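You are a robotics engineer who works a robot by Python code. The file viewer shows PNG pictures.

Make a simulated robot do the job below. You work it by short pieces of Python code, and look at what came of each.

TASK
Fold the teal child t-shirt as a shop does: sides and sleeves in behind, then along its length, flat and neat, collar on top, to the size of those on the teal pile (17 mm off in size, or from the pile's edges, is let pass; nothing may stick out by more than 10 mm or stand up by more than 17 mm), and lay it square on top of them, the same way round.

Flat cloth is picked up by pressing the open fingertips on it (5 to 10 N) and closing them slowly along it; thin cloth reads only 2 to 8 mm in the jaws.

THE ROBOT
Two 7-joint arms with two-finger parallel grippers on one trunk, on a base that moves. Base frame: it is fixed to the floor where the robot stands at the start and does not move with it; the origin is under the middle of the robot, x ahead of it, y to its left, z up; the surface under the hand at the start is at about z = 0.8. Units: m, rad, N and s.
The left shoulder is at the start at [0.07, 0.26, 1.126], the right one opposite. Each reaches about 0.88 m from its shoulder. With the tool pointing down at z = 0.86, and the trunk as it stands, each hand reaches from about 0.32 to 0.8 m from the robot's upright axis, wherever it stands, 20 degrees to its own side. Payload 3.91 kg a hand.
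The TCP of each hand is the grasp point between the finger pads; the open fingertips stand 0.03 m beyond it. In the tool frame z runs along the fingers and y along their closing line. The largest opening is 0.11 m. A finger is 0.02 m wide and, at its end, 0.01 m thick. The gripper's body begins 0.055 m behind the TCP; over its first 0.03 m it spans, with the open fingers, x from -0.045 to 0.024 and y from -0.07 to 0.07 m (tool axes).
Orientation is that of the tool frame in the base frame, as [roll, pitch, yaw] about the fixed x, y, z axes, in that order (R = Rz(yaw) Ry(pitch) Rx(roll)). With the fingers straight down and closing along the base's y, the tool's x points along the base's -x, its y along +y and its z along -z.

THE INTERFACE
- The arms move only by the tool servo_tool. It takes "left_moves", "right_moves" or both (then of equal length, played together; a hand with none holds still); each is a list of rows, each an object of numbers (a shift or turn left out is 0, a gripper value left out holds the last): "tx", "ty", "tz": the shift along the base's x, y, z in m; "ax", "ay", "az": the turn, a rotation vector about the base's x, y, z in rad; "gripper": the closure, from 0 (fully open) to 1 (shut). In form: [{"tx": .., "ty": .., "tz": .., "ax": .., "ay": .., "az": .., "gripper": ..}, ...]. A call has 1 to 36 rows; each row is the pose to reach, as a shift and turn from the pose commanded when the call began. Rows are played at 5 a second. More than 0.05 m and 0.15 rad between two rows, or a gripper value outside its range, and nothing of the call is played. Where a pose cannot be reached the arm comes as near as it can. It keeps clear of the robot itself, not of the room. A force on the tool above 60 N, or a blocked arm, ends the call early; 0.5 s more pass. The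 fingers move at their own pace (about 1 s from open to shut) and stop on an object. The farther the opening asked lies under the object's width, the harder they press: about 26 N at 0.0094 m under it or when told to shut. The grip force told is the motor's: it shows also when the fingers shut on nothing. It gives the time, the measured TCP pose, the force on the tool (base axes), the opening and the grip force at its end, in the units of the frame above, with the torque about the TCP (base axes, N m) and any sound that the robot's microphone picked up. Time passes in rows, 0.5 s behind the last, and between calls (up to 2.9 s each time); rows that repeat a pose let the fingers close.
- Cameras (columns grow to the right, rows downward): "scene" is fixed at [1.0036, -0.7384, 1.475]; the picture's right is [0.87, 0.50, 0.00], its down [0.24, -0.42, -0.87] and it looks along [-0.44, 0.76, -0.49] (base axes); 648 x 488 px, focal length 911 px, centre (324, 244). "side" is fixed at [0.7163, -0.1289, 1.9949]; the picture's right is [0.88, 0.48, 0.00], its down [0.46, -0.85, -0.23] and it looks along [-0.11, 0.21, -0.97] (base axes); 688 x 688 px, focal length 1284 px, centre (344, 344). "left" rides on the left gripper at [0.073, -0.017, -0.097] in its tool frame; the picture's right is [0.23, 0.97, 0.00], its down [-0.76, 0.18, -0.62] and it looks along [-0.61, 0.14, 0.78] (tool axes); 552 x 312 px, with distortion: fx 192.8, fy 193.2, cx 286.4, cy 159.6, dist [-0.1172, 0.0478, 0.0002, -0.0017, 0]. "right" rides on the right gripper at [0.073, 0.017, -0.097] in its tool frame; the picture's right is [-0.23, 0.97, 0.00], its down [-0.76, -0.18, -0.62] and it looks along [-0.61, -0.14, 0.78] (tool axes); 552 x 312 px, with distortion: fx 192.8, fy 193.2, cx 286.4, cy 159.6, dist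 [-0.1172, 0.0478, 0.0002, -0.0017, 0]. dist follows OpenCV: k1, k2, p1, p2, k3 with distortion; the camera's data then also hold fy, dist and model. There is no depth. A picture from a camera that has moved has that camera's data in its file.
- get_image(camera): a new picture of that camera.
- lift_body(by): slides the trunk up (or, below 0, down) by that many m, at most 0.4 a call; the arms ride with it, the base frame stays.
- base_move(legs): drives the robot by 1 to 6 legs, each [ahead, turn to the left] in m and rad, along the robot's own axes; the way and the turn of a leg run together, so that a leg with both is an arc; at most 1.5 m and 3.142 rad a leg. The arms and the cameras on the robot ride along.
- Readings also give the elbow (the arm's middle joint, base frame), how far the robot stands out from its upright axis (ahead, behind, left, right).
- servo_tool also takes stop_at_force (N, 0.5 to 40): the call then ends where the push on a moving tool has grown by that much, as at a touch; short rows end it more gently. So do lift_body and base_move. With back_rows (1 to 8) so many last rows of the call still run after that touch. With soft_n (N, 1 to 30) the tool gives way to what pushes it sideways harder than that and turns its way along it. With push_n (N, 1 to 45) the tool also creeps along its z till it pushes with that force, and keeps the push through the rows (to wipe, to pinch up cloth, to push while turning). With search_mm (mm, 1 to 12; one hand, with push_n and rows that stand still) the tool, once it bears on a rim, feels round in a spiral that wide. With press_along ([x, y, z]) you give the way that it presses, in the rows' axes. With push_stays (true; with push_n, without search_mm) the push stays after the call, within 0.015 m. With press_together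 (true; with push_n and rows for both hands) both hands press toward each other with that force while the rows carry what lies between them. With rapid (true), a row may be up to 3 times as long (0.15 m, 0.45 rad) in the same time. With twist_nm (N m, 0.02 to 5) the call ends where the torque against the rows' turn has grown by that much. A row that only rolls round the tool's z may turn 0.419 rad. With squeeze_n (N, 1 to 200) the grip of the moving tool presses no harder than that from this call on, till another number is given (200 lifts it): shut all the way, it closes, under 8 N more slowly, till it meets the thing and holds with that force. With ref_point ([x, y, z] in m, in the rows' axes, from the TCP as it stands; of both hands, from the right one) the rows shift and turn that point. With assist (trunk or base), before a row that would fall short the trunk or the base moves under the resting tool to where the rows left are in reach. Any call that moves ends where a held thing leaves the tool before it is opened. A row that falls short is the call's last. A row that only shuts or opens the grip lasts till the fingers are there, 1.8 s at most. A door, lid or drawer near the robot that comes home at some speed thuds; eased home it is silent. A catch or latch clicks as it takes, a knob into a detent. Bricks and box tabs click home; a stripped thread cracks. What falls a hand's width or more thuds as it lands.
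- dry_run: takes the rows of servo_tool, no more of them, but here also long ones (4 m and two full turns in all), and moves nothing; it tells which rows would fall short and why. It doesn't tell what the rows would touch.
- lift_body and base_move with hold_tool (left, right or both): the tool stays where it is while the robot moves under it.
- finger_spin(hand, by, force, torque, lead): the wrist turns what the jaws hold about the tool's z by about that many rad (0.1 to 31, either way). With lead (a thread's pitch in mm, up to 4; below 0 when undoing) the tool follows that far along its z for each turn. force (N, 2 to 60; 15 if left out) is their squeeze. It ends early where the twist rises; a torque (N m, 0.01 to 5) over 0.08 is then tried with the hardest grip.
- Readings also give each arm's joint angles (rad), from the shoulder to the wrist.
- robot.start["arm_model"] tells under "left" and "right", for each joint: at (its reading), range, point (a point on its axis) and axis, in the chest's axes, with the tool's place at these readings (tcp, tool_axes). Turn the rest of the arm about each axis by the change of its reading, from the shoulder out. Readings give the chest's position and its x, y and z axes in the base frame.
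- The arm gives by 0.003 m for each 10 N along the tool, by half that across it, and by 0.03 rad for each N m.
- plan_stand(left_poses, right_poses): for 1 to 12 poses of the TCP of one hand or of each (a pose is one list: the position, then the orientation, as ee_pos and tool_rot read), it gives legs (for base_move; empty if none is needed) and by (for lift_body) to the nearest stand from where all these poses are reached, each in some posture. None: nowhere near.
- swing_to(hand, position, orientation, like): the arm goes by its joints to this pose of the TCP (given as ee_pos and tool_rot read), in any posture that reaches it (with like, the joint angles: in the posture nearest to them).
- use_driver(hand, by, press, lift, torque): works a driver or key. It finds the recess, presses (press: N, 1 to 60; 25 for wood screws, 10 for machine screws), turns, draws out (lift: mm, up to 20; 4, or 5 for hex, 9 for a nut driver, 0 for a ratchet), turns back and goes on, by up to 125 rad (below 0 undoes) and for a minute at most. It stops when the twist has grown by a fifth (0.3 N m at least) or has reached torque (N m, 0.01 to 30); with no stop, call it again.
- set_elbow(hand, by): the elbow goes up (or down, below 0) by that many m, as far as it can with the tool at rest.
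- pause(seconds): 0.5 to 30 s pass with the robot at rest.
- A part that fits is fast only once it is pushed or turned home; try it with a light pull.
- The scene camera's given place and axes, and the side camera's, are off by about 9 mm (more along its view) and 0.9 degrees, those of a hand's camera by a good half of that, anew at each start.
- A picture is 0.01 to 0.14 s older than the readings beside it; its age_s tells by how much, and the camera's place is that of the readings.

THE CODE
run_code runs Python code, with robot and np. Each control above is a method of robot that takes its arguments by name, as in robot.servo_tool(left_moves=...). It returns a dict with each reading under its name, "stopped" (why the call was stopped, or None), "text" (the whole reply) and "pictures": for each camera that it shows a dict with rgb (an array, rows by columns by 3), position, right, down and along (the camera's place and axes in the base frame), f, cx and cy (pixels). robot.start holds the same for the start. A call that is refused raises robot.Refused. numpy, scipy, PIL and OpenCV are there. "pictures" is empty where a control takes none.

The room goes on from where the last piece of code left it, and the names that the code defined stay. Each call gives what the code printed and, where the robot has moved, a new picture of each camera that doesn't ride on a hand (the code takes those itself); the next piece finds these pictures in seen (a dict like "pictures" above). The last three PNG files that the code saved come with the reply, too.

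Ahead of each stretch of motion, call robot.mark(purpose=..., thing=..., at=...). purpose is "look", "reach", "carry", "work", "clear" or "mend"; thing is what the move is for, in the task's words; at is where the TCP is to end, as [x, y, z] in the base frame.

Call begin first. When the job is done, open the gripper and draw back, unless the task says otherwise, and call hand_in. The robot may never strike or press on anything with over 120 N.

Request:
begin()

```text
The code runs in /workdir/runs/start0.
clock: 0.0
left_ee_pos: [0.5699, 0.2751, 1.0499]
left_tool_rot: [3.142, 0.0, -3.142]
left_ft_force: [0.0, 0.0, 0.0]
left_torque: [0.0, 0.0, 0.0]
left_width: 0.11
left_grip_force: 0.0
left_joint angles: [2.281, 0.426, -2.264, 1.534, -1.246, 0.648, 2.559]
left_elbow: [0.352, 0.395, 1.342]
right_ee_pos: [0.4673, -0.1434, 1.0688]
right_tool_rot: [-3.142, 0.0, -3.142]
right_ft_force: [0.0, 0.0, 0.0]
right_torque: [0.0, 0.0, 0.0]
right_width: 0.11
right_grip_force: 0.0
right_joint angles: [2.616, 0.147, -2.482, 1.962, -0.579, 0.733, -3.011]
right_elbow: [0.28, -0.297, 1.44]
trunk travel left (down, up): [-0.636, 0.304]
robot x, y, heading: [0.0036, -0.0006, -0.004]
stands out: [0.62, 0.28, 0.48, 0.37]
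chest position: [0.0002, 0.0001, 1.1259]
chest axes: [[1.0, 0.0, -0.0002], [0.0, 1.0, -0.0001], [0.0002, 0.0001, 1.0]]
at 0 s; pictures: scene, side
```

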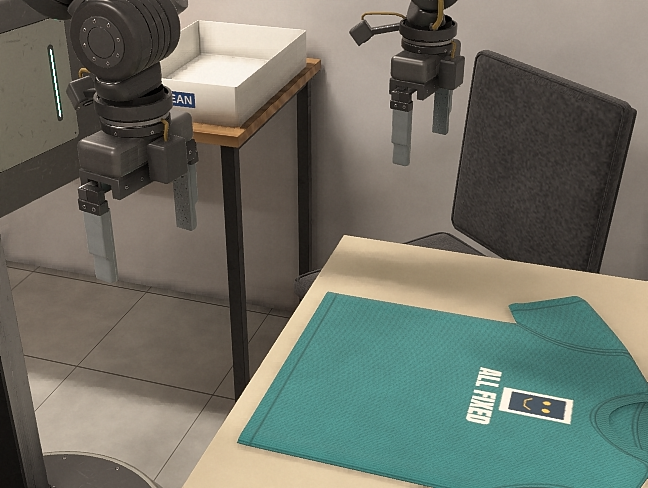

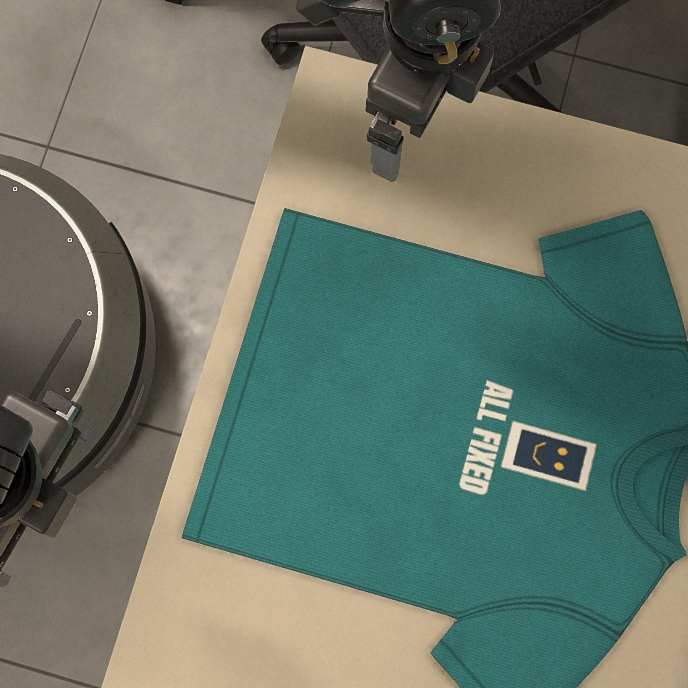

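```python
from PIL import Image
import cv2, json
print(robot.start.keys())
print(robot.start['text'] if 'text' in robot.start else '')
print(robot.start['arm_model'])
P={}
for c in ['left','right','side','scene']:
    r=robot.get_image(camera=c)
    print(r.keys())
    p=r['pictures'][c]; P[c]=p
    print(c,{k:v for k,v in p.items() if k!='rgb'})
for c in ['left','right']:
    Image.fromarray(P[c]['rgb']).resize((1104,624),Image.LANCZOS).save(c+'.png')
```

```text
dict_keys(['stopped', 'text', 'clock', 'left_ee_pos', 'left_tool_rot', 'left_ft_force', 'left_torque', 'left_width', 'left_grip_force', 'left_joint angles', 'left_elbow', 'right_ee_pos', 'right_tool_rot', 'right_ft_force', 'right_torque', 'right_width', 'right_grip_force', 'right_joint angles', 'right_elbow', 'trunk travel left (down, up)', 'robot x, y, heading', 'stands out', 'chest position', 'chest axes', 'pictures', 'arm_model'])
clock: 0.0
left_ee_pos: [0.5699, 0.2751, 1.0499]
left_tool_rot: [3.142, 0.0, -3.142]
left_ft_force: [0.0, 0.0, 0.0]
left_torque: [0.0, 0.0, 0.0]
left_width: 0.11
left_grip_force: 0.0
left_joint angles: [2.281, 0.426, -2.264, 1.534, -1.246, 0.648, 2.559]
left_elbow: [0.352, 0.395, 1.342]
right_ee_pos: [0.4673, -0.1434, 1.0688]
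right_tool_rot: [-3.142, 0.0, -3.142]
right_ft_force: [0.0, 0.0, 0.0]
right_torque: [0.0, 0.0, 0.0]
right_width: 0.11
right_grip_force: 0.0
right_joint angles: [2.616, 0.147, -2.482, 1.962, -0.579, 0.733, -3.011]
right_elbow: [0.28, -0.297, 1.44]
trunk travel left (down, up): [-0.636, 0.304]
robot x, y, heading: [0.0036, -0.0006, -0.004]
stands out: [0.62, 0.28, 0.48, 0.37]
chest position: [0.0002, 0.0001, 1.1259]
chest axes: [[1.0, 0.0, -0.0002], [0.0, 1.0, -0.0001], [0.0002, 0.0001, 1.0]]
{'left': {'at': [2.28097, 0.42551, -2.26299, 1.53327, -1.24651, 0.64822, 2.55813], 'range': [[-1.15192, 2.96706], [-0.40143, 2.56563], [-2.56563, 2.56563], [0.03491, 2.51327], [-1.46608, 1.46608], [-2.00713, 2.00713], [-3.00197, 3.00197]], 'point': [[0.0698, 0.1877, 0.0001], [0.0698, 0.2601, 0.0001], [0.1482, 0.307, 0.0675], [0.3515, 0.3946, 0.2163], [0.5305, 0.2492, 0.176], [0.5696, 0.2749, 0.1142], [0.5696, 0.275, 0.0592]], 'axis': [[0.0, -1.0, -0.0001], [-0.6521, 0.0, 0.7582], [-0.6905, -0.4128, -0.5939], [0.3022, 0.5813, -0.7555], [-0.6654, -0.4388, -0.6039], [-0.5507, 0.8347, 0.0002], [0.0001, -0.0002, 1.0]], 'slides': [False, False, False, False, False, False, False], 'tcp': [0.5696, 0.275, -0.0758], 'tool_axes': [[-1.0, 0.0002, 0.0001], [0.0002, 1.0, 0.0002], [-0.0001, 0.0002, -1.0]]}, 'right': {'at': [2.61572, 0.14643, -2.48133, 1.96175, -0.57962, 0.73304, -3.01104], 'range': [[-1.15192, 2.96706], [-0.40143, 2.56563], [-2.56563, 2.56563], [0.03491, 2.51327], [-1.46608, 1.46608], [-2.00713, 2.00713], [-3.00197, 3.00197]], 'point': [[0.0698, -0.1879, 0.0001], [0.0698, -0.2602, 0.0001], [0.1262, -0.2768, 0.0972], [0.2802, -0.2966, 0.314], [0.4154, -0.1505, 0.1907], [0.4668, -0.1437, 0.1331], [0.4669, -0.1436, 0.0781]], 'axis': [[0.0, -1.0, -0.0001], [0.865, 0.0, -0.5018], [0.4964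, -0.1459, 0.8557], [-0.4728, 0.7813, 0.4075], [0.7364, 0.0963, 0.6697], [-0.1304, 0.9915, 0.0008], [0.0006, 0.0009, -1.0]], 'slides': [False, False, False, False, False, False, False], 'tcp': [0.467, -0.1435, -0.0569], 'tool_axes': [[-1.0, -0.0003, -0.0006], [-0.0003, 1.0, 0.0009], [0.0006, 0.0009, -1.0]]}}
dict_keys(['stopped', 'text', 'taken', 'pictures'])
left {'position': array([0.497 , 0.2581, 1.1469]), 'right': array([-0.2256,  0.9742, -0.    ]), 'down': array([0.7614, 0.1763, 0.6238]), 'along': array([ 0.6077,  0.1408, -0.7816]), 'f': 192.8, 'cx': 286.4, 'cy': 159.6, 'fy': 193.2, 'dist': array([-0.1172,  0.0478,  0.0002, -0.0017,  0.    ]), 'model': 'radial', 'age_s': 0.08}
dict_keys(['stopped', 'text', 'taken', 'pictures'])
right {'position': array([ 0.394 , -0.1268,  1.1662]), 'right': array([0.2282, 0.9736, 0.001 ]), 'down': array([ 0.7606, -0.179 ,  0.6241]), 'along': array([ 0.6078, -0.1416, -0.7813]), 'f': 192.8, 'cx': 286.4, 'cy': 159.6, 'fy': 193.2, 'dist': array([-0.1172,  0.0478,  0.0002, -0.0017,  0.    ]), 'model': 'radial', 'age_s': 0.086}
dict_keys(['stopped', 'text', 'taken', 'pictures'])
side {'position': array([ 0.7163, -0.1289,  1.9949]), 'right': array([0.8791, 0.4767, 0.    ]), 'down': array([ 0.4635, -0.8547, -0.2339]), 'along': array([-0.1115,  0.2056, -0.9723]), 'f': 1283.8, 'cx': 344.0, 'cy': 344.0, 'age_s': 0.077}
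dict_keys(['stopped', 'text', 'taken', 'pictures'])
scene {'position': array([ 1.0036, -0.7384,  1.475 ]), 'right': array([0.8663, 0.4995, 0.    ]), 'down': array([ 0.2435, -0.4224, -0.8731]), 'along': array([-0.4361,  0.7564, -0.4876]), 'f': 910.6, 'cx': 324.0, 'cy': 244.0, 'age_s': 0.066}
at 0 s; pictures: left.png, right.png
```

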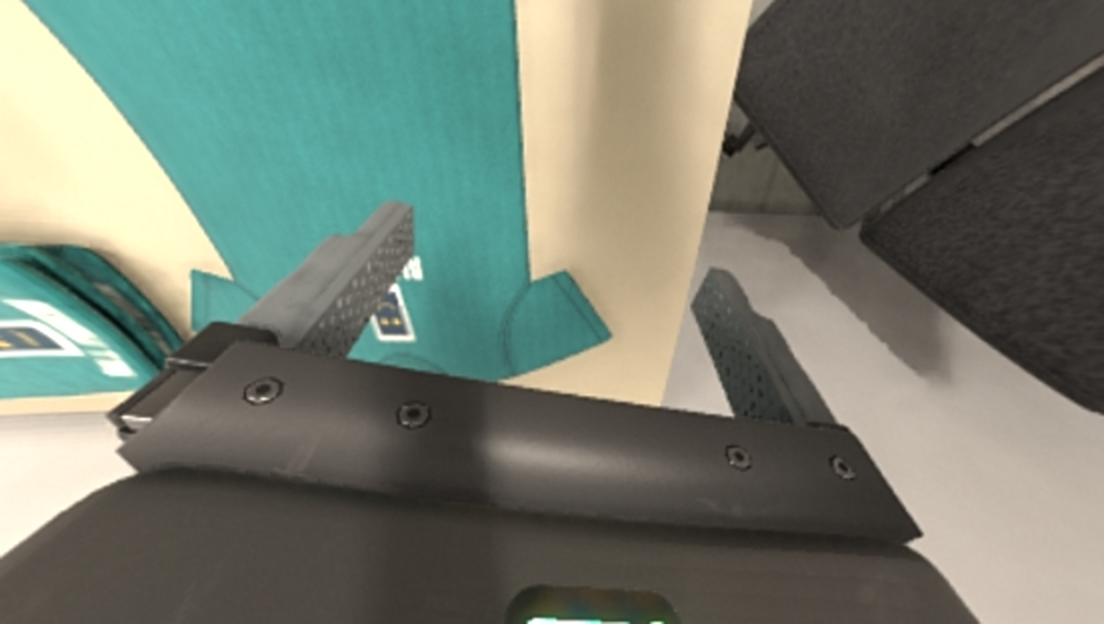

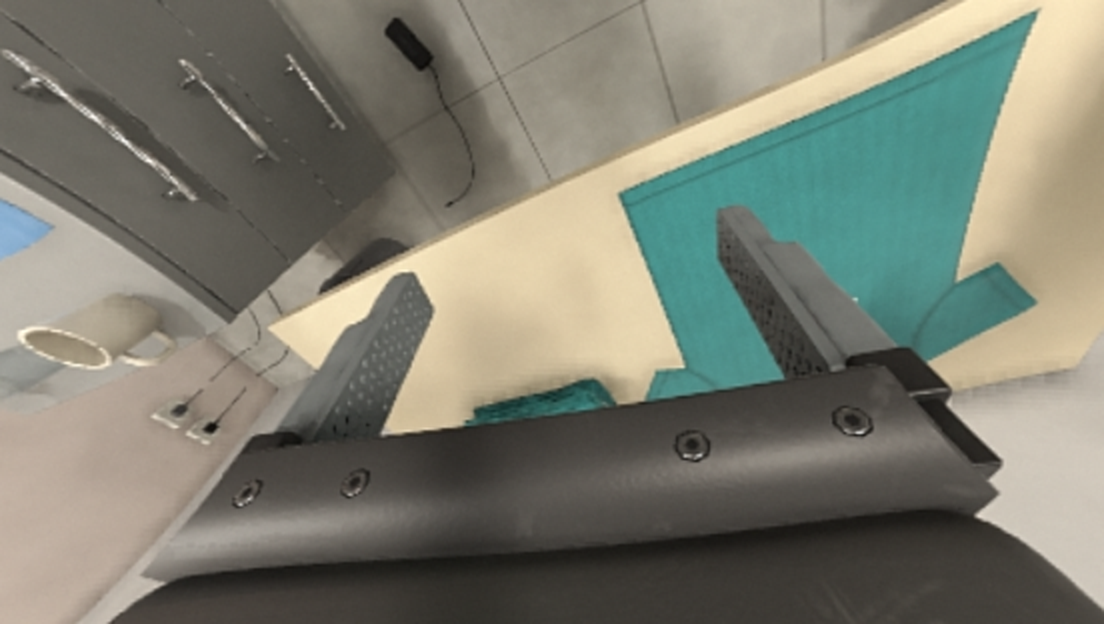

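```python
def proj(p,X):
    X=np.asarray(X,float); d=X-p['position']
    x=d@p['right']; y=d@p['down']; z=d@p['along']
    z=np.where(z>1e-4,z,np.nan)
    x=x/z;y=y/z
    if 'dist' in p:
        k1,k2,p1,p2,k3=p['dist']; r2=x*x+y*y
        g=1+k1*r2+k2*r2*r2+k3*r2**3
        x,y=x*g+2*p1*x*y+p2*(r2+2*x*x), y*g+p1*(r2+2*y*y)+2*p2*x*y
    return np.stack([p['cx']+p['f']*x,p['cy']+p.get('fy',p['f'])*y],-1)
def ray(p,uv):
    uv=np.asarray(uv,float).reshape(-1,2)
    if 'dist' in p:
        K=np.array([[p['f'],0,p['cx']],[0,p['fy'],p['cy']],[0,0,1]])
        n=cv2.undistortPointsIter(uv.reshape(-1,1,2),K,np.array(p['dist']),None,None,(3,100,1e-9)).reshape(-1,2)
    else: n=(uv-[p['cx'],p['cy']])/p['f']
    return n[:,:1]*p['right']+n[:,1:]*p['down']+p['along']
def back(p,uv,z=0.8):
    d=ray(p,uv); t=(z-p['position'][2])/d[:,2]
    return p['position']+d*t[:,None]
def ortho(p,z=0.8,xr=(0.3,1.2),yr=(-0.75,0.5),s=800,grid=0.1):
    # up = +x, left = +y
    H=int((xr[1]-xr[0])*s);W=int((yr[1]-yr[0])*s)
    xs=xr[1]-(np.arange(H))/s; ys=yr[1]-(np.arange(W))/s
    X=np.stack([xs[:,None]+0*ys[None],0*xs[:,None]+ys[None],np.full((H,W),z)],-1)
    uv=np.nan_to_num(proj(p,X),nan=-10).astype(np.float32)
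    im=cv2.remap(p['rgb'],uv[...,0],uv[...,1],cv2.INTER_CUBIC)
    if grid:
        ov=im.copy()
        for x in np.arange(np.ceil(xr[0]/grid)*grid,xr[1],grid):
            r=int(round((xr[1]-x)*s)); cv2.line(ov,(0,r),(W,r),(255,0,0),1); cv2.putText(im,'%.2f'%x,(2,r-2),0,0.4,(255,0,0),1);cv2.putText(ov,'%.2f'%x,(2,r-2),0,0.4,(255,0,0),1)
        for y in np.arange(np.ceil(yr[0]/grid)*grid,yr[1],grid):
            c=int(round((yr[1]-y)*s)); cv2.line(ov,(c,0),(c,H),(255,0,0),1); cv2.putText(im,'%.2f'%y,(c+2,12),0,0.4,(255,0,0),1);cv2.putText(ov,'%.2f'%y,(c+2,12),0,0.4,(255,0,0),1)
        im=cv2.addWeighted(im,0.65,ov,0.35,0)
    return im
def save(im,n): Image.fromarray(im).save(n)
P0=dict(P)
save(ortho(P['side']),'a.png');save(ortho(P['left']),'b.png');save(ortho(P['right']),'c.png')
```

```text
at 0 s; pictures: a.png, b.png, c.png
```

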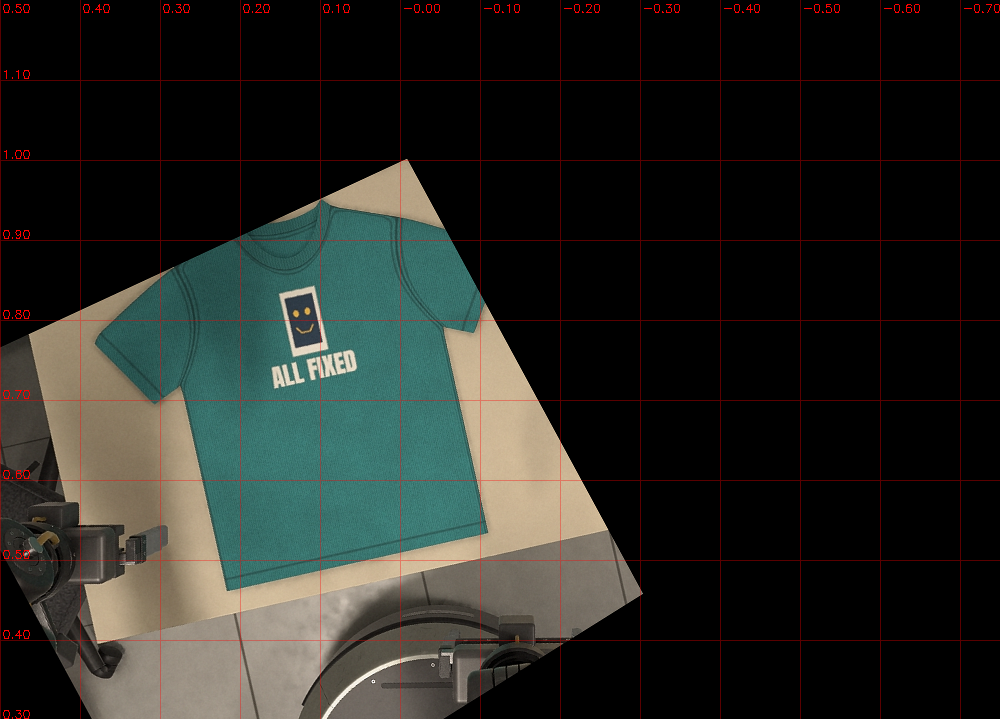

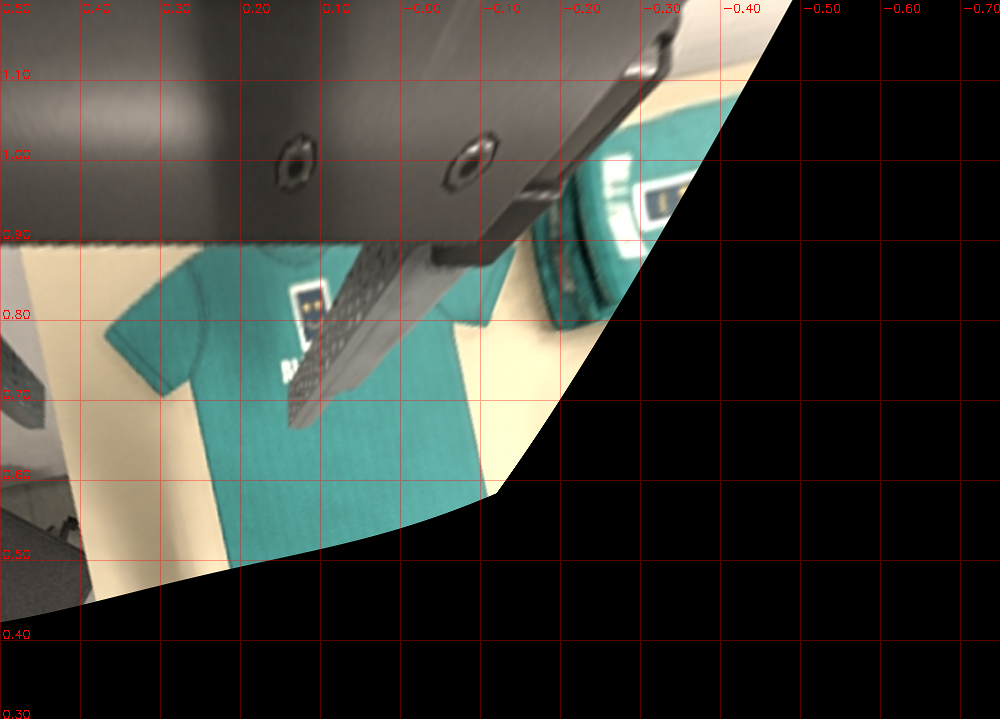

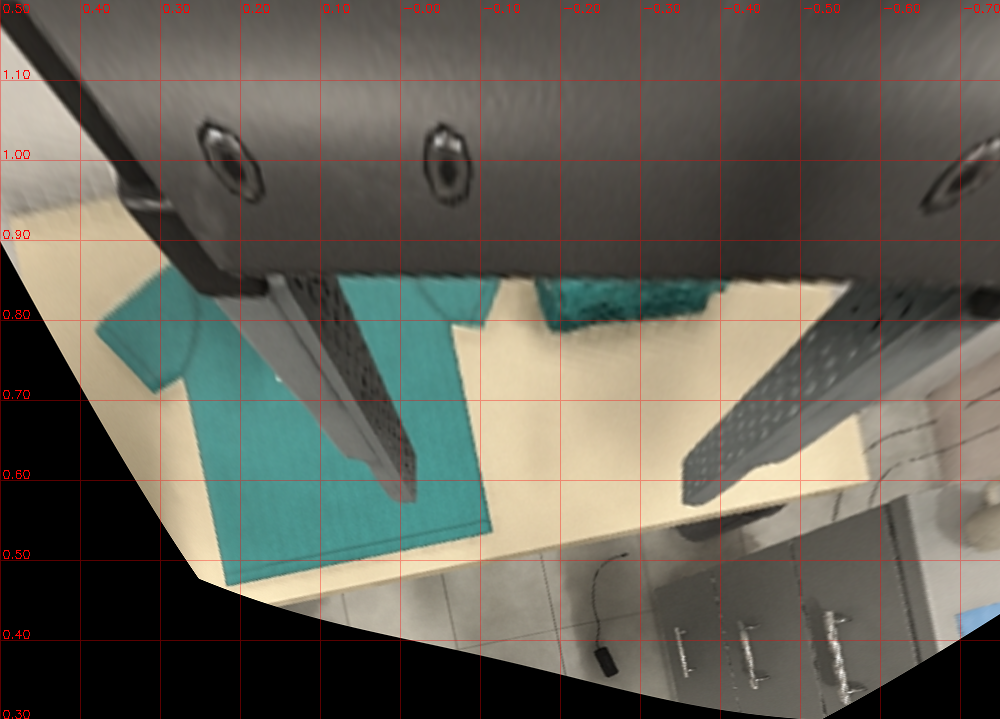

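```python
import time,datetime
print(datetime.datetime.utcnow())
def avg(c,n=6):
    ps=[robot.get_image(camera=c)['pictures'][c] for i in range(n)]
    p=dict(ps[-1]); p['rgb']=np.mean([q['rgb'].astype(float) for q in ps],0).round().astype(np.uint8); return p
def crop(p,x0,y0,x1,y1,k=4): return cv2.resize(p['rgb'][y0:y1,x0:x1],None,fx=k,fy=k,interpolation=cv2.INTER_CUBIC)
for c in P0: P0[c]=avg(c,4)
save(crop(P0['scene'],220,270,648,488,3),'a.png')
save(crop(P0['side'],480,330,688,688,3),'b.png')
save(crop(P0['left'],0,100,130,230,7),'c.png')
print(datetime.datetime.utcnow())
```

```text
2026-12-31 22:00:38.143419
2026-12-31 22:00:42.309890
at 0 s; pictures: a.png, b.png, c.png
```

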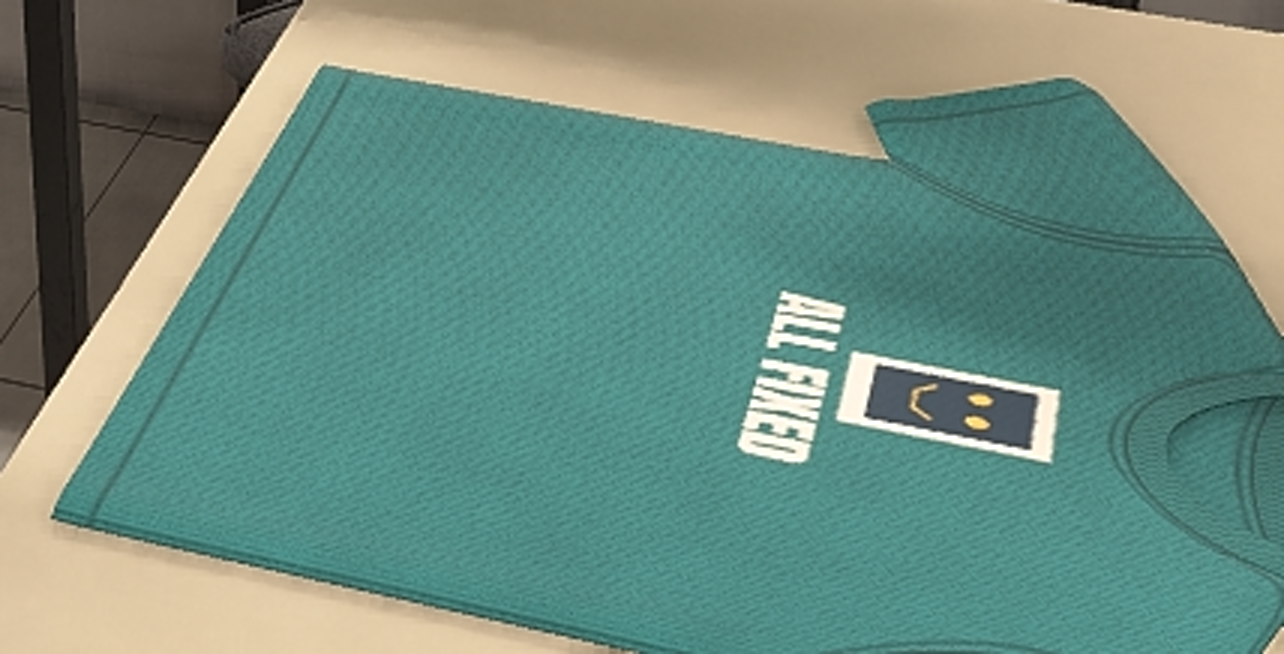

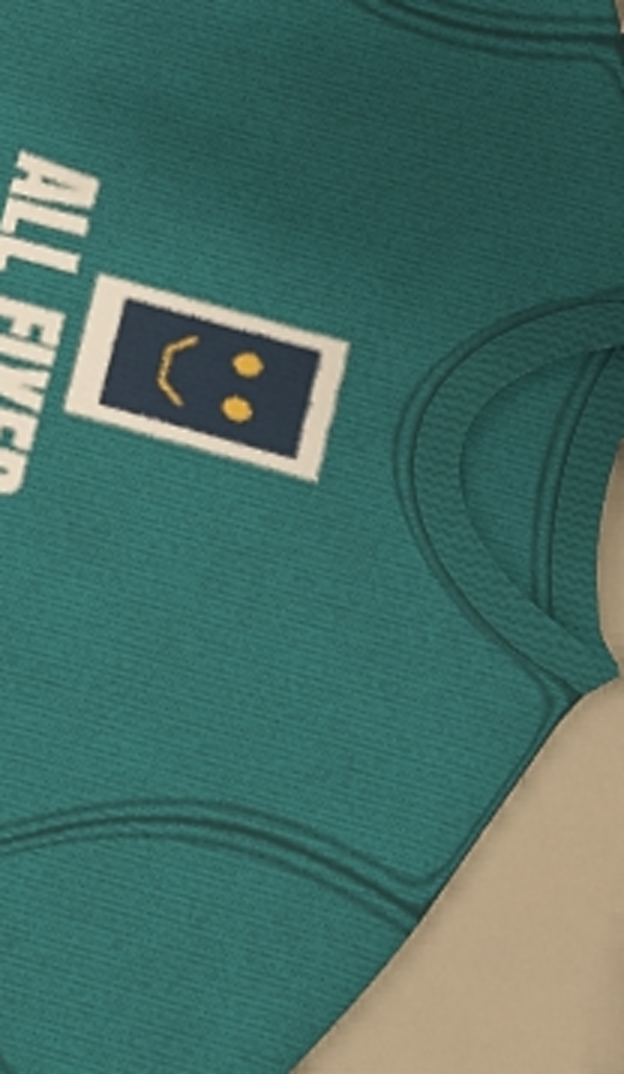

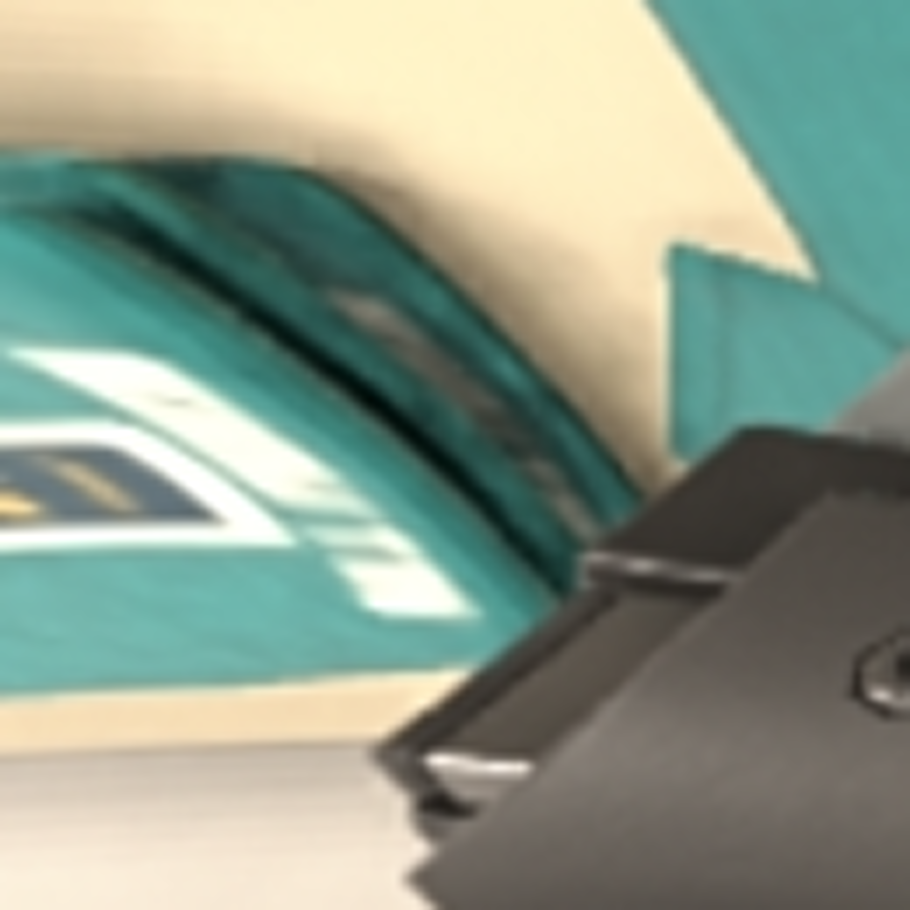

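```python
from scipy.spatial.transform import Rotation as Rot
from scipy.optimize import least_squares
AM=robot.start['arm_model']
def rv(v): return Rot.from_rotvec(v).as_matrix()
def fk(h,q,full=False):
    m=AM[h]; R=np.eye(3); t=np.zeros(3); pts=[];axs=[]
    for i in range(7):
        p=np.array(m['point'][i]); a=np.array(m['axis'][i]); a=a/np.linalg.norm(a)
        pts.append(R@p+t); axs.append(R@a)
        d=q[i]-m['at'][i]; K=np.array([[0,-a[2],a[1]],[a[2],0,-a[0]],[-a[1],a[0],0]])
        Ri=np.eye(3)+np.sin(d)*K+(1-np.cos(d))*K@K
        t=t+R@(p-Ri@p); R=R@Ri
    pos=R@np.array(m['tcp'])+t; Rt=R@np.array(m['tool_axes']).T
    return (pos,Rt,np.array(pts),np.array(axs)) if full else (pos,Rt)
def ik(h,pos,R,q0,it=80,wn=0.05):
    rg=np.array(AM[h]['range']); q=np.array(q0,float); mid=rg.mean(1); hw=(rg[:,1]-rg[:,0])/2
    for k in range(it):
        p,Rt,pts,axs=fk(h,q,True)
        e=np.r_[pos-p,0.3*Rot.from_matrix(R@Rt.T).as_rotvec()]
        J=np.r_[np.cross(axs,p-pts).T,0.3*axs.T]
        Ji=J.T@np.linalg.inv(J@J.T+1e-4*np.eye(6))
        g=-((q-mid)/hw)**7*wn*(k<it-15)
        dq=Ji@e+(np.eye(7)-Ji@J)@g
        dq*=min(1,0.25/max(1e-9,np.abs(dq).max()))
        q=np.clip(q+dq,rg[:,0]+0.01,rg[:,1]-0.01)
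    p,Rt=fk(h,q)
    return q,np.linalg.norm(pos-p),np.linalg.norm(Rot.from_matrix(R@Rt.T).as_rotvec())
R0=np.diag([-1.,1,-1])
def Rz(a): return rv([0,0,a])
pts={'hemL':(285,208),'hemR':(182,538),'pitL':(545,277),'slvLlo':(539,238),'slvLhi':(644,210),'pitR':(456,618),'slvRlo':(431,653),'shR':(620,637),'colR':(686,556),'tabc':(304,46),'tab1':(102,687),'tab2':(687,146)}
for k,v in pts.items(): print(k,back(P0['side'],v,0.803).round(4))
for h in ['left','right']:
    print(h, [np.round(x,3) for x in fk(h,np.zeros(7),True)[:3]])
import shutil,os
print(shutil.which('gcc'),shutil.which('g++'),os.cpu_count())
```

```text
hemL [[0.4635 0.2161 0.803 ]]
hemR [[ 0.536  -0.1096  0.803 ]]
pitL [[0.7187 0.2744 0.803 ]]
slvLlo [[0.696  0.3071 0.803 ]]
slvLhi [[0.7736 0.3819 0.803 ]]
pitR [[ 0.7911 -0.0534  0.803 ]]
slvRlo [[ 0.7854 -0.0916  0.803 ]]
shR [[0.9293 0.0024 0.803 ]]
colR [[0.9512 0.0968 0.803 ]]
tabc [[0.3963 0.3763 0.803 ]]
tab1 [[ 0.5396 -0.2586  0.803 ]]
tab2 [[0.7824 0.4628 0.803 ]]
left [array([ 0.07 ,  0.26 , -0.878]), array([[-1., -0.,  0.],
       [-0.,  1.,  0.],
       [-0.,  0., -1.]]), array([[ 0.07 ,  0.188,  0.   ],
       [ 0.07 ,  0.26 ,  0.   ],
       [ 0.07 ,  0.26 , -0.113],
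       [ 0.101,  0.26 , -0.378],
       [ 0.07 ,  0.26 , -0.61 ],
       [ 0.07 ,  0.26 , -0.688],
       [ 0.07 ,  0.26 , -0.743]])]
right [array([ 0.07 , -0.26 , -0.878]), array([[-1.,  0.,  0.],
       [ 0.,  1.,  0.],
       [-0.,  0., -1.]]), array([[ 0.07 , -0.188,  0.   ],
       [ 0.07 , -0.26 ,  0.   ],
       [ 0.07 , -0.26 , -0.113],
       [ 0.101, -0.26 , -0.378],
       [ 0.07 , -0.26 , -0.61 ],
       [ 0.07 , -0.26 , -0.688],
       [ 0.07 , -0.26 , -0.743]])]
None None 2
at 0 s; pictures: none, as the robot has not moved
```

```python
TH=np.radians(12.3)
U=np.array([np.cos(TH),np.sin(TH),0]);V=np.array([-np.sin(TH),np.cos(TH),0]);Z=np.array([0,0,1.])
def T(p): p=np.asarray(p); return np.stack([p@U,p@V,p[...,2]],-1)
def B(u,v,z): return u*U+v*V+z*Z
R_=P0['right'];L_=P0['left']
print('cab floor',T(back(R_,[(197,84),(135,0),(165,118)],0.0)).round(3))
for z in (0.7,0.8,0.9): print('cab top',z,T(back(R_,[(118,158),(0,75),(35,172)],z)).round(3))
print('wall floor right',T(back(R_,[(138,196),(118,172)],0.0)).round(3))
for z in (0,0.08,0.1): print('baseboard',z,T(back(L_,[(357,105),(405,107)],z)).round(3))
print('bin',T(back(R_,[(160,146),(180,125),(193,119),(205,123)],0.0)).round(3),T(back(R_,[(160,146),(180,125),(193,119),(205,123)],0.3)).round(3))
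print('table corners R',T(back(R_,[(134,164),(540,183)],0.8)).round(3))
print('table far L',T(back(L_,[(2,107+100),(52,205)],0.8)).round(3))
# rays of column and chest in the scene picture
S_=P0['scene']
for nm,uv in [('col front a',(2,240)),('col front b',(46,480)),('chest bot',(2,213)),('chest bot2',(80,180)),('led top',(52,47)),('led bot',(60,118))]:
    d=ray(S_,uv)[0]
    print(nm,[ (S_['position']+d*((y-S_['position'][1])/d[1])).round(3) for y in (-0.05,0,0.05,0.1,0.15)])
save(crop(P0['right'],100,0,330,200,4),'a.png');save(crop(P0['left'],300,0,552,210,4),'b.png'); save(crop(P0['scene'],0,0,324,488,2),'c.png')
```

```text
cab floor [[ 0.437 -0.844  0.   ]
 [-0.01  -0.843  0.   ]
 [ 0.512 -1.201  0.   ]]
cab top 0.7 [[ 0.451 -0.861  0.7  ]
 [ 0.188 -0.852  0.7  ]
 [ 0.373 -1.166  0.7  ]]
cab top 0.8 [[ 0.431 -0.721  0.8  ]
 [ 0.225 -0.713  0.8  ]
 [ 0.369 -0.961  0.8  ]]
cab top 0.9 [[ 0.411 -0.581  0.9  ]
 [ 0.261 -0.575  0.9  ]
 [ 0.366 -0.755  0.9  ]]
wall floor right [[ 0.986 -2.105  0.   ]
 [ 0.691 -1.99   0.   ]]
baseboard 0 [[1.008 0.601 0.   ]
 [1.008 0.926 0.   ]]
baseboard 0.08 [[0.975 0.569 0.08 ]
 [0.976 0.872 0.08 ]]
baseboard 0.1 [[0.967 0.561 0.1  ]
 [0.967 0.858 0.1  ]]
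bin [[ 0.664 -1.42   0.   ]
 [ 0.601 -1.144  0.   ]
 [ 0.608 -1.028  0.   ]
 [ 0.67  -0.973  0.   ]] [[ 0.585 -1.108  0.3  ]
 [ 0.539 -0.903  0.3  ]
 [ 0.544 -0.817  0.3  ]
 [ 0.59  -0.776  0.3  ]]
table corners R [[ 0.463 -0.7    0.8  ]
 [ 1.012  0.286  0.8  ]]
table far L [[ 1.004 -0.673  0.8  ]
 [ 1.003 -0.559  0.8  ]]
col front a [array([ 0.124, -0.05 ,  0.902]), array([0.06 , 0.   , 0.861]), array([-0.004,  0.05 ,  0.819]), array([-0.068,  0.1  ,  0.778]), array([-0.132,  0.15 ,  0.736])]
col front b [array([ 0.116, -0.05 ,  0.481]), array([0.052, 0.   , 0.409]), array([-0.013,  0.05 ,  0.337]), array([-0.077,  0.1  ,  0.264]), array([-0.142,  0.15 ,  0.192])]
chest bot [array([ 0.134, -0.05 ,  0.944]), array([0.071, 0.   , 0.906]), array([0.007, 0.05 , 0.867]), array([-0.056,  0.1  ,  0.829]), array([-0.119,  0.15 ,  0.79 ])]
chest bot2 [array([ 0.28 , -0.05 ,  1.025]), array([0.228, 0.   , 0.992]), array([0.175, 0.05 , 0.96 ]), array([0.123, 0.1  , 0.927]), array([0.07 , 0.15 , 0.894])]
led top [array([ 0.267, -0.05 ,  1.181]), array([0.213, 0.   , 1.159]), array([0.16 , 0.05 , 1.138]), array([0.106, 0.1  , 1.117]), array([0.053, 0.15 , 1.095])]
led bot [array([ 0.263, -0.05 ,  1.098]), array([0.209, 0.   , 1.071]), array([0.155, 0.05 , 1.043]), array([0.101, 0.1  , 1.016]), array([0.048, 0.15 , 0.989])]
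at 0 s; pictures: a.png, b.png, c.png
```

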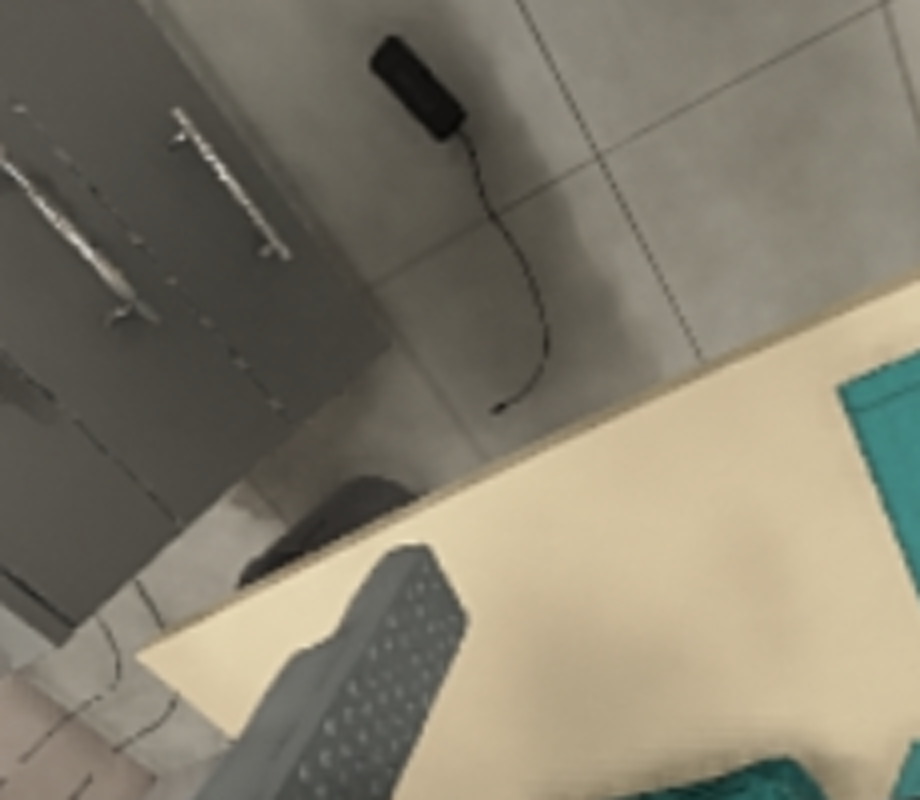

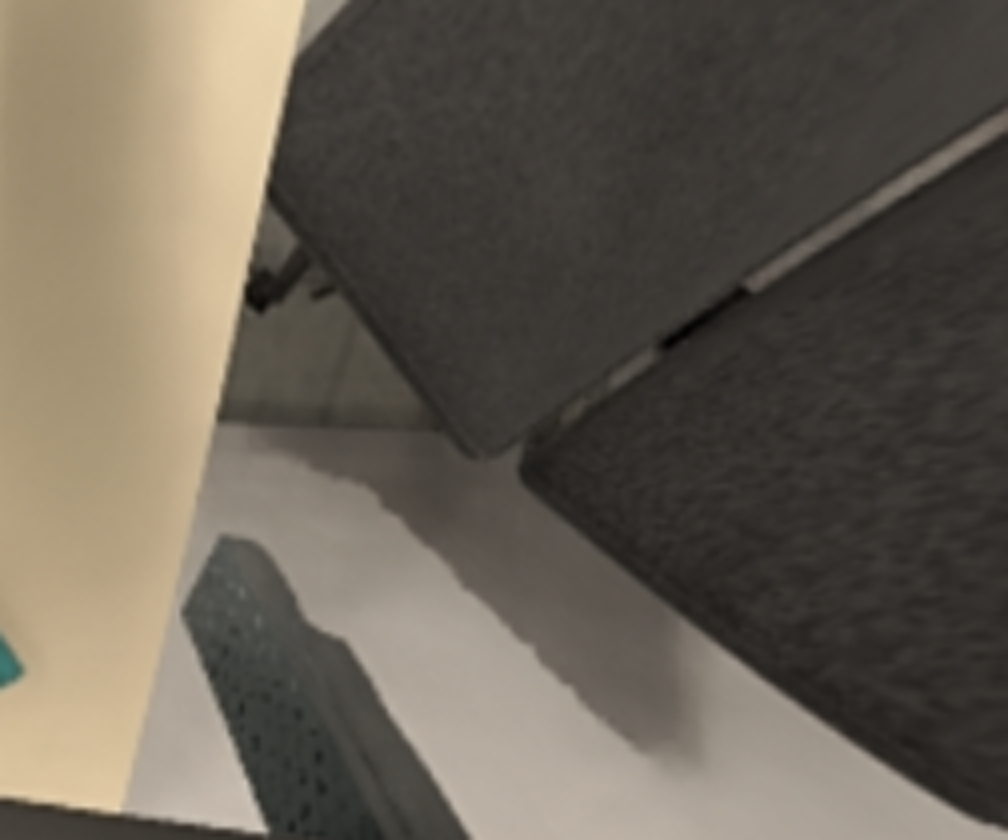

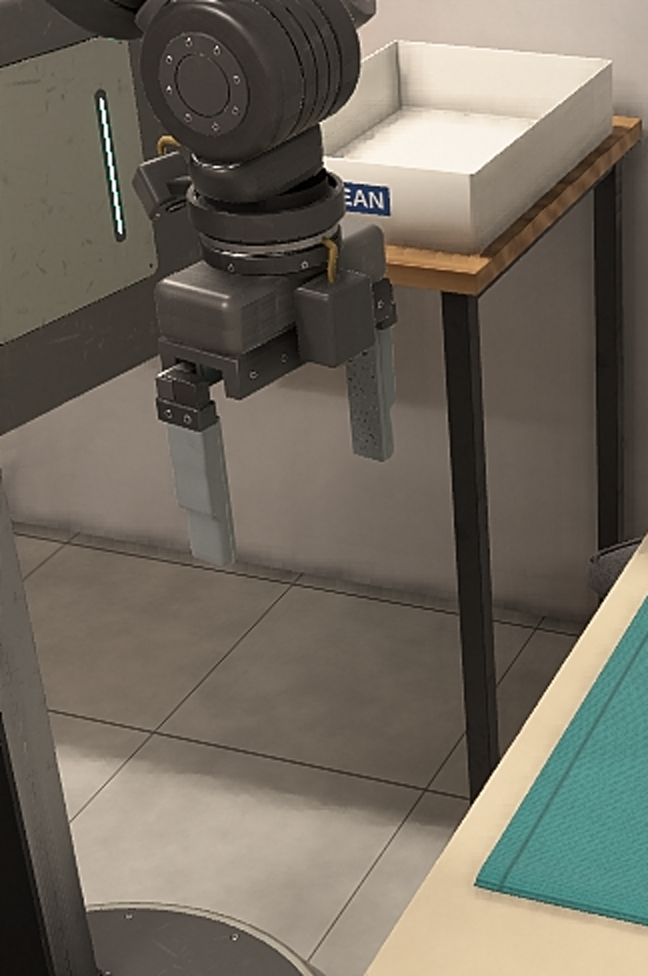

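```python
def Rtool(psi,tilt=0.0,axis=None,pitch=0.0):
    # in table frame: psi about z, then tilt about table axis (default u)
    ax=np.array([1.,0,0]) if axis is None else np.asarray(axis,float)
    return rv(ax*tilt)@rv([0,pitch,0])@Rz(psi)@R0
def to_chest(st,p,R):
    u,v,phi,zc=st; Q=Rz(-phi)
    return Q@(np.asarray(p)-[u,v,zc]),Q@R
def track(h,st,poses,q0):
    q=np.array(q0);out=[]
    for p,R in poses:
        pc,Rc=to_chest(st,p,R); q,e,a=ik(h,pc,Rc,q,it=40); out.append((q.copy(),e,a))
    return out
d=np.radians
def seq(u,psi):
    return [((u,-0.151,0.83),Rtool(psi)),((u,-0.05,0.93),Rtool(psi)),((u,0.04,1.02),Rtool(psi)),((u,-0.06,0.93),Rtool(psi,d(25))),((u,-0.17,0.83),Rtool(psi,d(40))),
            ((u,-0.05,0.9),Rtool(psi)),((u,0.049,0.83),Rtool(psi)),((u,-0.05,0.93),Rtool(psi)),((u,-0.14,1.02),Rtool(psi)),((u,-0.04,0.93),Rtool(psi,d(-25))),((u,0.07,0.83),Rtool(psi,d(-40)))]
qL0=np.array(AM['left']['at']);qR0=np.array(AM['right']['at'])
def segd(a,b,c,e):
    s=np.linspace(0,1,12)[:,None]; A=a+(b-a)*s; C=c+(e-c)*s
    return np.linalg.norm(A[:,None]-C[None],axis=2).min()
def armdist(ql,qr):
    pl,_,L,_=fk('left',ql,True); pr,_,Rr,_=fk('right',qr,True)
    l=[L[1],L[3],L[5],pl]; r=[Rr[1],Rr[3],Rr[5],pr]
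    return min(segd(l[i],l[i+1],r[j],r[j+1]) for i in range(3) for j in range(3))
np.set_printoptions(precision=3,suppress=True,linewidth=170)
for st in [(0.2,-0.2,d(35),1.126),(0.2,-0.12,d(25),1.126),(0.22,-0.15,d(35),1.126),(0.2,-0.05,d(15),1.126),(0.2,-0.2,d(45),1.2)]:
    ql=qL0.copy(); ql[6]-=3.0
    a=track('right',st,seq(0.915,0),qR0); b=track('left',st,seq(0.515,np.pi),ql)
    print(st)
    print(' R err',np.array([x[1] for x in a]),np.array([x[2] for x in a]).max());print(' L err',np.array([x[1] for x in b]),np.array([x[2] for x in b]).max())
    print(' dist',np.array([armdist(y[0],x[0]) for x,y in zip(a,b)]))
    print(' q7R',np.array([x[0][6] for x in a]))
```

```text
(0.2, -0.2, np.float64(0.6108652381980153), 1.126)
 R err [0.047 0.049 0.132 0.003 0.059 0.043 0.091 0.049 0.081 0.269 0.243] 1.0786760395876644
 L err [0.035 0.    0.    0.042 0.21  0.    0.    0.    0.    0.    0.   ] 0.6197684577470361
 dist [0.268 0.262 0.237 0.273 0.367 0.269 0.262 0.262 0.202 0.214 0.215]
 q7R [-2.992 -2.992 -2.992 -2.992 -2.992 -2.992 -2.992 -2.992 -2.992 -2.992 -2.418]
(0.2, -0.12, np.float64(0.4363323129985824), 1.126)
 R err [0.078 0.071 0.124 0.02  0.075 0.065 0.095 0.071 0.114 0.263 0.27 ] 1.0933491704250815
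 L err [0.061 0.    0.    0.06  0.237 0.    0.    0.    0.002 0.    0.   ] 0.6555551964410211
 dist [0.252 0.225 0.215 0.249 0.327 0.233 0.247 0.225 0.16  0.214 0.203]
 q7R [-2.992 -2.992 -2.992 -2.992 -2.992 -2.992 -2.992 -2.992 -2.992 -2.992 -2.52 ]
(0.22, -0.15, np.float64(0.6108652381980153), 1.126)
 R err [0.042 0.029 0.067 0.014 0.068 0.026 0.023 0.029 0.061 0.192 0.37 ] 1.0325178451952632
 L err [0.085 0.    0.    0.08  0.248 0.    0.    0.    0.019 0.    0.   ] 0.7087444771864096
 dist [0.281 0.249 0.261 0.273 0.371 0.255 0.308 0.249 0.193 0.252 0.093]
 q7R [-2.992 -2.992 -2.992 -2.992 -2.992 -2.992 -2.992 -2.992 -2.992 -2.992 -2.723]
(0.2, -0.05, np.float64(0.2617993877991494), 1.126)
 R err [0.119 0.102 0.129 0.036 0.082 0.098 0.12  0.102 0.154 0.272 0.237] 1.1118959554558865
 L err [0.078 0.    0.    0.072 0.259 0.    0.    0.    0.019 0.    0.   ] 0.6721622897245941
 dist [0.231 0.187 0.182 0.22  0.293 0.197 0.216 0.187 0.128 0.191 0.251]
 q7R [-2.992 -2.992 -2.992 -2.992 -2.992 -2.992 -2.992 -2.992 -2.992 -2.992 -2.581]
(0.2, -0.2, np.float64(0.7853981633974483), 1.2)
 R err [0.043 0.025 0.047 0.023 0.073 0.024 0.026 0.025 0.042 0.185 0.242] 1.080364077657428
 L err [0.096 0.    0.    0.108 0.289 0.    0.    0.    0.06  0.    0.   ] 0.7899656905091789
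 dist [0.341 0.277 0.288 0.333 0.436 0.286 0.323 0.277 0.248 0.277 0.238]
 q7R [-2.992 -2.992 -2.992 -2.992 -2.992 -2.992 -2.992 -2.992 -2.992 -2.992 -2.364]
at 0 s; pictures: none, as the robot has not moved
```

```python
print(fk('left',np.zeros(7),True)[3],fk('right',np.zeros(7),True)[3])
rng=np.random.default_rng(0)
def sols(h,pc,Rc,n=30):
    rg=np.array(AM[h]['range']); out=[]
    for i in range(n):
        q0=rg[:,0]+(rg[:,1]-rg[:,0])*rng.random(7)
        q,e,a=ik(h,pc,Rc,q0,it=70)
        if e<0.002 and a<0.01: out.append(q)
    return out
def show(h,st,p,R,n=24):
    pc,Rc=to_chest(st,p,R); S=sols(h,pc,Rc,n); print(h,np.array(p),'chest',pc,len(S))
    S.sort(key=lambda q:fk(h,q,True)[2][3][2])
    for q in S[::max(1,len(S)//5)]: print('    ',q.round(2),'elbow',fk(h,q,True)[2][3].round(2))
st=(0.2,-0.2,d(35),1.126)
for i in (0,4,6,10): show('right',st,*seq(0.915,0)[i])
for i in (0,4,10): show('left',st,*seq(0.515,np.pi)[i])
for i in (0,4,10): show('left',st,*seq(0.515,0)[i])
```

```text
[[ 0. -1. -0.]
 [ 1.  0.  0.]
 [-0. -0.  1.]
 [ 0. -1. -0.]
 [ 1. -0.  0.]
 [ 0. -1. -0.]
 [-0. -0.  1.]] [[ 0. -1. -0.]
 [-1. -0. -0.]
 [ 0.  0. -1.]
 [-0. -1. -0.]
 [-1.  0. -0.]
 [-0. -1. -0.]
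 [ 0.  0. -1.]]
right [ 0.915 -0.151  0.83 ] chest [ 0.614 -0.37  -0.296] 4
     [ 1.69  0.6  -1.98  1.21 -1.28  0.21  2.8 ] elbow [ 0.4  -0.45  0.03]
     [ 1.68 -0.2   1.95  1.21  1.27  0.22 -1.99] elbow [ 0.45 -0.21  0.03]
     [ 1.78 -0.16  2.19  1.28  1.06  0.36 -2.11] elbow [ 0.44 -0.22  0.06]
     [ 1.79 -0.15  2.22  1.29  1.03  0.38 -2.13] elbow [ 0.44 -0.23  0.07]
right [ 0.915 -0.17   0.83 ] chest [ 0.603 -0.386 -0.296] 8
     [ 1.07  1.02 -1.05  1.45 -1.06  0.15  2.51] elbow [ 0.27 -0.57 -0.09]
     [ 1.11  1.03 -1.11  1.45 -1.02  0.17  2.53] elbow [ 0.27 -0.57 -0.09]
     [ 1.26  1.06 -1.38  1.48 -0.88  0.23  2.61] elbow [ 0.27 -0.58 -0.06]
     [ 1.38  1.07 -1.6   1.5  -0.76  0.27  2.67] elbow [ 0.28 -0.58 -0.04]
     [ 1.68  1.03 -2.11  1.53 -0.47  0.35  2.83] elbow [ 0.29 -0.57  0.01]
     [ 1.77  0.19  2.33  1.36  1.39 -0.07 -2.49] elbow [ 0.43 -0.35  0.05]
     [-1.14  2.49  0.01  1.53  0.46  0.35 -2.97] elbow [ 0.36 -0.49  0.1 ]
     [-1.14  2.53 -0.06  1.53  0.54  0.33 -2.92] elbow [ 0.36 -0.48  0.1 ]
right [0.915 0.049 0.83 ] chest [ 0.729 -0.206 -0.296] 7
     [ 1.11 -0.08 -0.07  0.68  0.12 -1.79  0.59] elbow [ 0.42 -0.23 -0.14]
     [ 1.11 -0.07  0.    0.67 -0.15 -1.78  0.82] elbow [ 0.42 -0.23 -0.14]
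     [ 1.11 -0.08 -0.08  0.67  0.18 -1.78  0.55] elbow [ 0.42 -0.23 -0.14]
     [ 1.14 -0.1  -0.13  0.61  0.43 -1.76  0.33] elbow [ 0.42 -0.22 -0.13]
     [ 1.21 -0.13 -0.13  0.45  0.68 -1.69  0.1 ] elbow [ 0.43 -0.21 -0.1 ]
     [ 1.27 -0.15 -0.07  0.32  0.77 -1.6   0.  ] elbow [ 0.44 -0.2  -0.08]
     [ 1.27 -0.15 -0.07  0.32  0.78 -1.6   0.  ] elbow [ 0.44 -0.2  -0.08]
right [0.915 0.07  0.83 ] chest [ 0.741 -0.189 -0.296] 0
left [ 0.515 -0.151  0.83 ] chest [ 0.286 -0.141 -0.296] 0
left [ 0.515 -0.17   0.83 ] chest [ 0.275 -0.156 -0.296] 0
left [0.515 0.07  0.83 ] chest [ 0.413  0.04  -0.296] 7
     [ 1.23  0.44 -1.34  1.82 -1.26  0.25 -0.83] elbow [ 0.41  0.39 -0.11]
     [ 1.28  0.45 -1.41  1.82 -1.19  0.27 -0.81] elbow [ 0.41  0.4  -0.1 ]
     [ 1.42  0.46 -1.64  1.85 -0.98  0.33 -0.76] elbow [ 0.42  0.4  -0.06]
     [ 1.55  0.44 -1.87  1.87 -0.76  0.38 -0.7 ] elbow [ 0.42  0.4  -0.01]
     [ 1.61  0.43 -1.97  1.87 -0.66  0.39 -0.67] elbow [0.43 0.39 0.  ]
     [ 1.7   0.38 -2.13  1.88 -0.5   0.42 -0.62] elbow [0.43 0.38 0.03]
     [ 1.76  0.35 -2.23  1.89 -0.39  0.43 -0.58] elbow [0.43 0.37 0.05]
left [ 0.515 -0.151  0.83 ] chest [ 0.286 -0.141 -0.296] 0
left [ 0.515 -0.17   0.83 ] chest [ 0.275 -0.156 -0.296] 0
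left [0.515 0.07  0.83 ] chest [ 0.413  0.04  -0.296] 5
     [ 1.28  0.45 -1.41  1.82 -1.19  0.27  2.33] elbow [ 0.41  0.4  -0.1 ]
     [ 1.3   0.45 -1.44  1.83 -1.17  0.28  2.34] elbow [ 0.41  0.4  -0.09]
     [ 1.31  0.46 -1.46  1.83 -1.15  0.28  2.34] elbow [ 0.41  0.4  -0.09]
     [ 1.45  0.46 -1.7   1.85 -0.92  0.34  2.4 ] elbow [ 0.42  0.4  -0.04]
     [ 1.64  0.42 -2.01  1.88 -0.62  0.4   2.49] elbow [0.43 0.39 0.01]
at 0 s; pictures: none, as the robot has not moved
```

```python
t0=time.time()
def feas(h,pc,Rc,seeds):
    for s in seeds:
        q,e,a=ik(h,np.array(pc),Rc,s,it=35,wn=0.02)
        if e<0.003 and a<0.015: return q
    return None
for name,seed,psi in [('elbow out, psi180',[1.6,0.43,-2.0,1.8,-0.7,0.4,-0.6],np.pi),('elbow down psi0',[0.6,0.1,0,1.3,0,-1.7,0],0)]:
  for dz in (-0.45,-0.3,-0.11):
    print(name,'dz',dz,' y from 0.6 to -0.3')
    for x in np.arange(0.8,0.24,-0.1):
        row='';q=None
        for y in np.arange(0.6,-0.31,-0.1):
            r=feas('left',(x,y,dz),Rtool(psi),([q] if q is not None else [])+[seed])
            if r is not None:q=r
            row+=' #' if r is not None else ' .'
        print('  %.2f'%x,row)
print(time.time()-t0)
```

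```text
elbow out, psi180 dz -0.45  y from 0.6 to -0.3
  0.80  . . . . . . . . . .
  0.70  . . . . . . . . . .
  0.60  . # # # # # # . . .
  0.50  # # # # # # # # . .
  0.40  # # # # # # # # . .
  0.30  # # # # # # # # . .
elbow out, psi180 dz -0.3  y from 0.6 to -0.3
  0.80  . . . . . . . . . .
  0.70  . . . # # . . . . .
  0.60  # # # # # # # . . .
  0.50  # # # # # # # # . .
  0.40  # # # # # # # # . .
  0.30  . # # . . # # # . .
elbow out, psi180 dz -0.11  y from 0.6 to -0.3
  0.80  . . . . . . . . . .
  0.70  . . . . . . . . . .
  0.60  . # # # # # # . . .
  0.50  # # # # # # # # . .
  0.40  . . # # # # # # . .
  0.30  . . . . . # # # . .
elbow down psi0 dz -0.45  y from 0.6 to -0.3
  0.80  . . . . . . . . . .
  0.70  . . . # # . . . . .
  0.60  # # # # # # # . . .
  0.50  # # # # # # # # . .
  0.40  # # . . . . # # . .
  0.30  # . . . . . . # . .
elbow down psi0 dz -0.3  y from 0.6 to -0.3
  0.80  . . . . . . . . . .
  0.70  . # # # # # # . . .
  0.60  # . . . . . . . . .
  0.50  . . . . . . . . . .
  0.40  . . . . . . . . . .
  0.30  . . . . . . . . . .
elbow down psi0 dz -0.11  y from 0.6 to -0.3
  0.80  . . . . . . . . . .
  0.70  . # . . . . . . . .
  0.60  . . . . . . . . . .
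  0.50  . . . . . . . . . .
  0.40  . . . . . . . . . .
  0.30  . . . . . . . . . .
2.9238717555999756
at 0 s; pictures: none, as the robot has not moved
```

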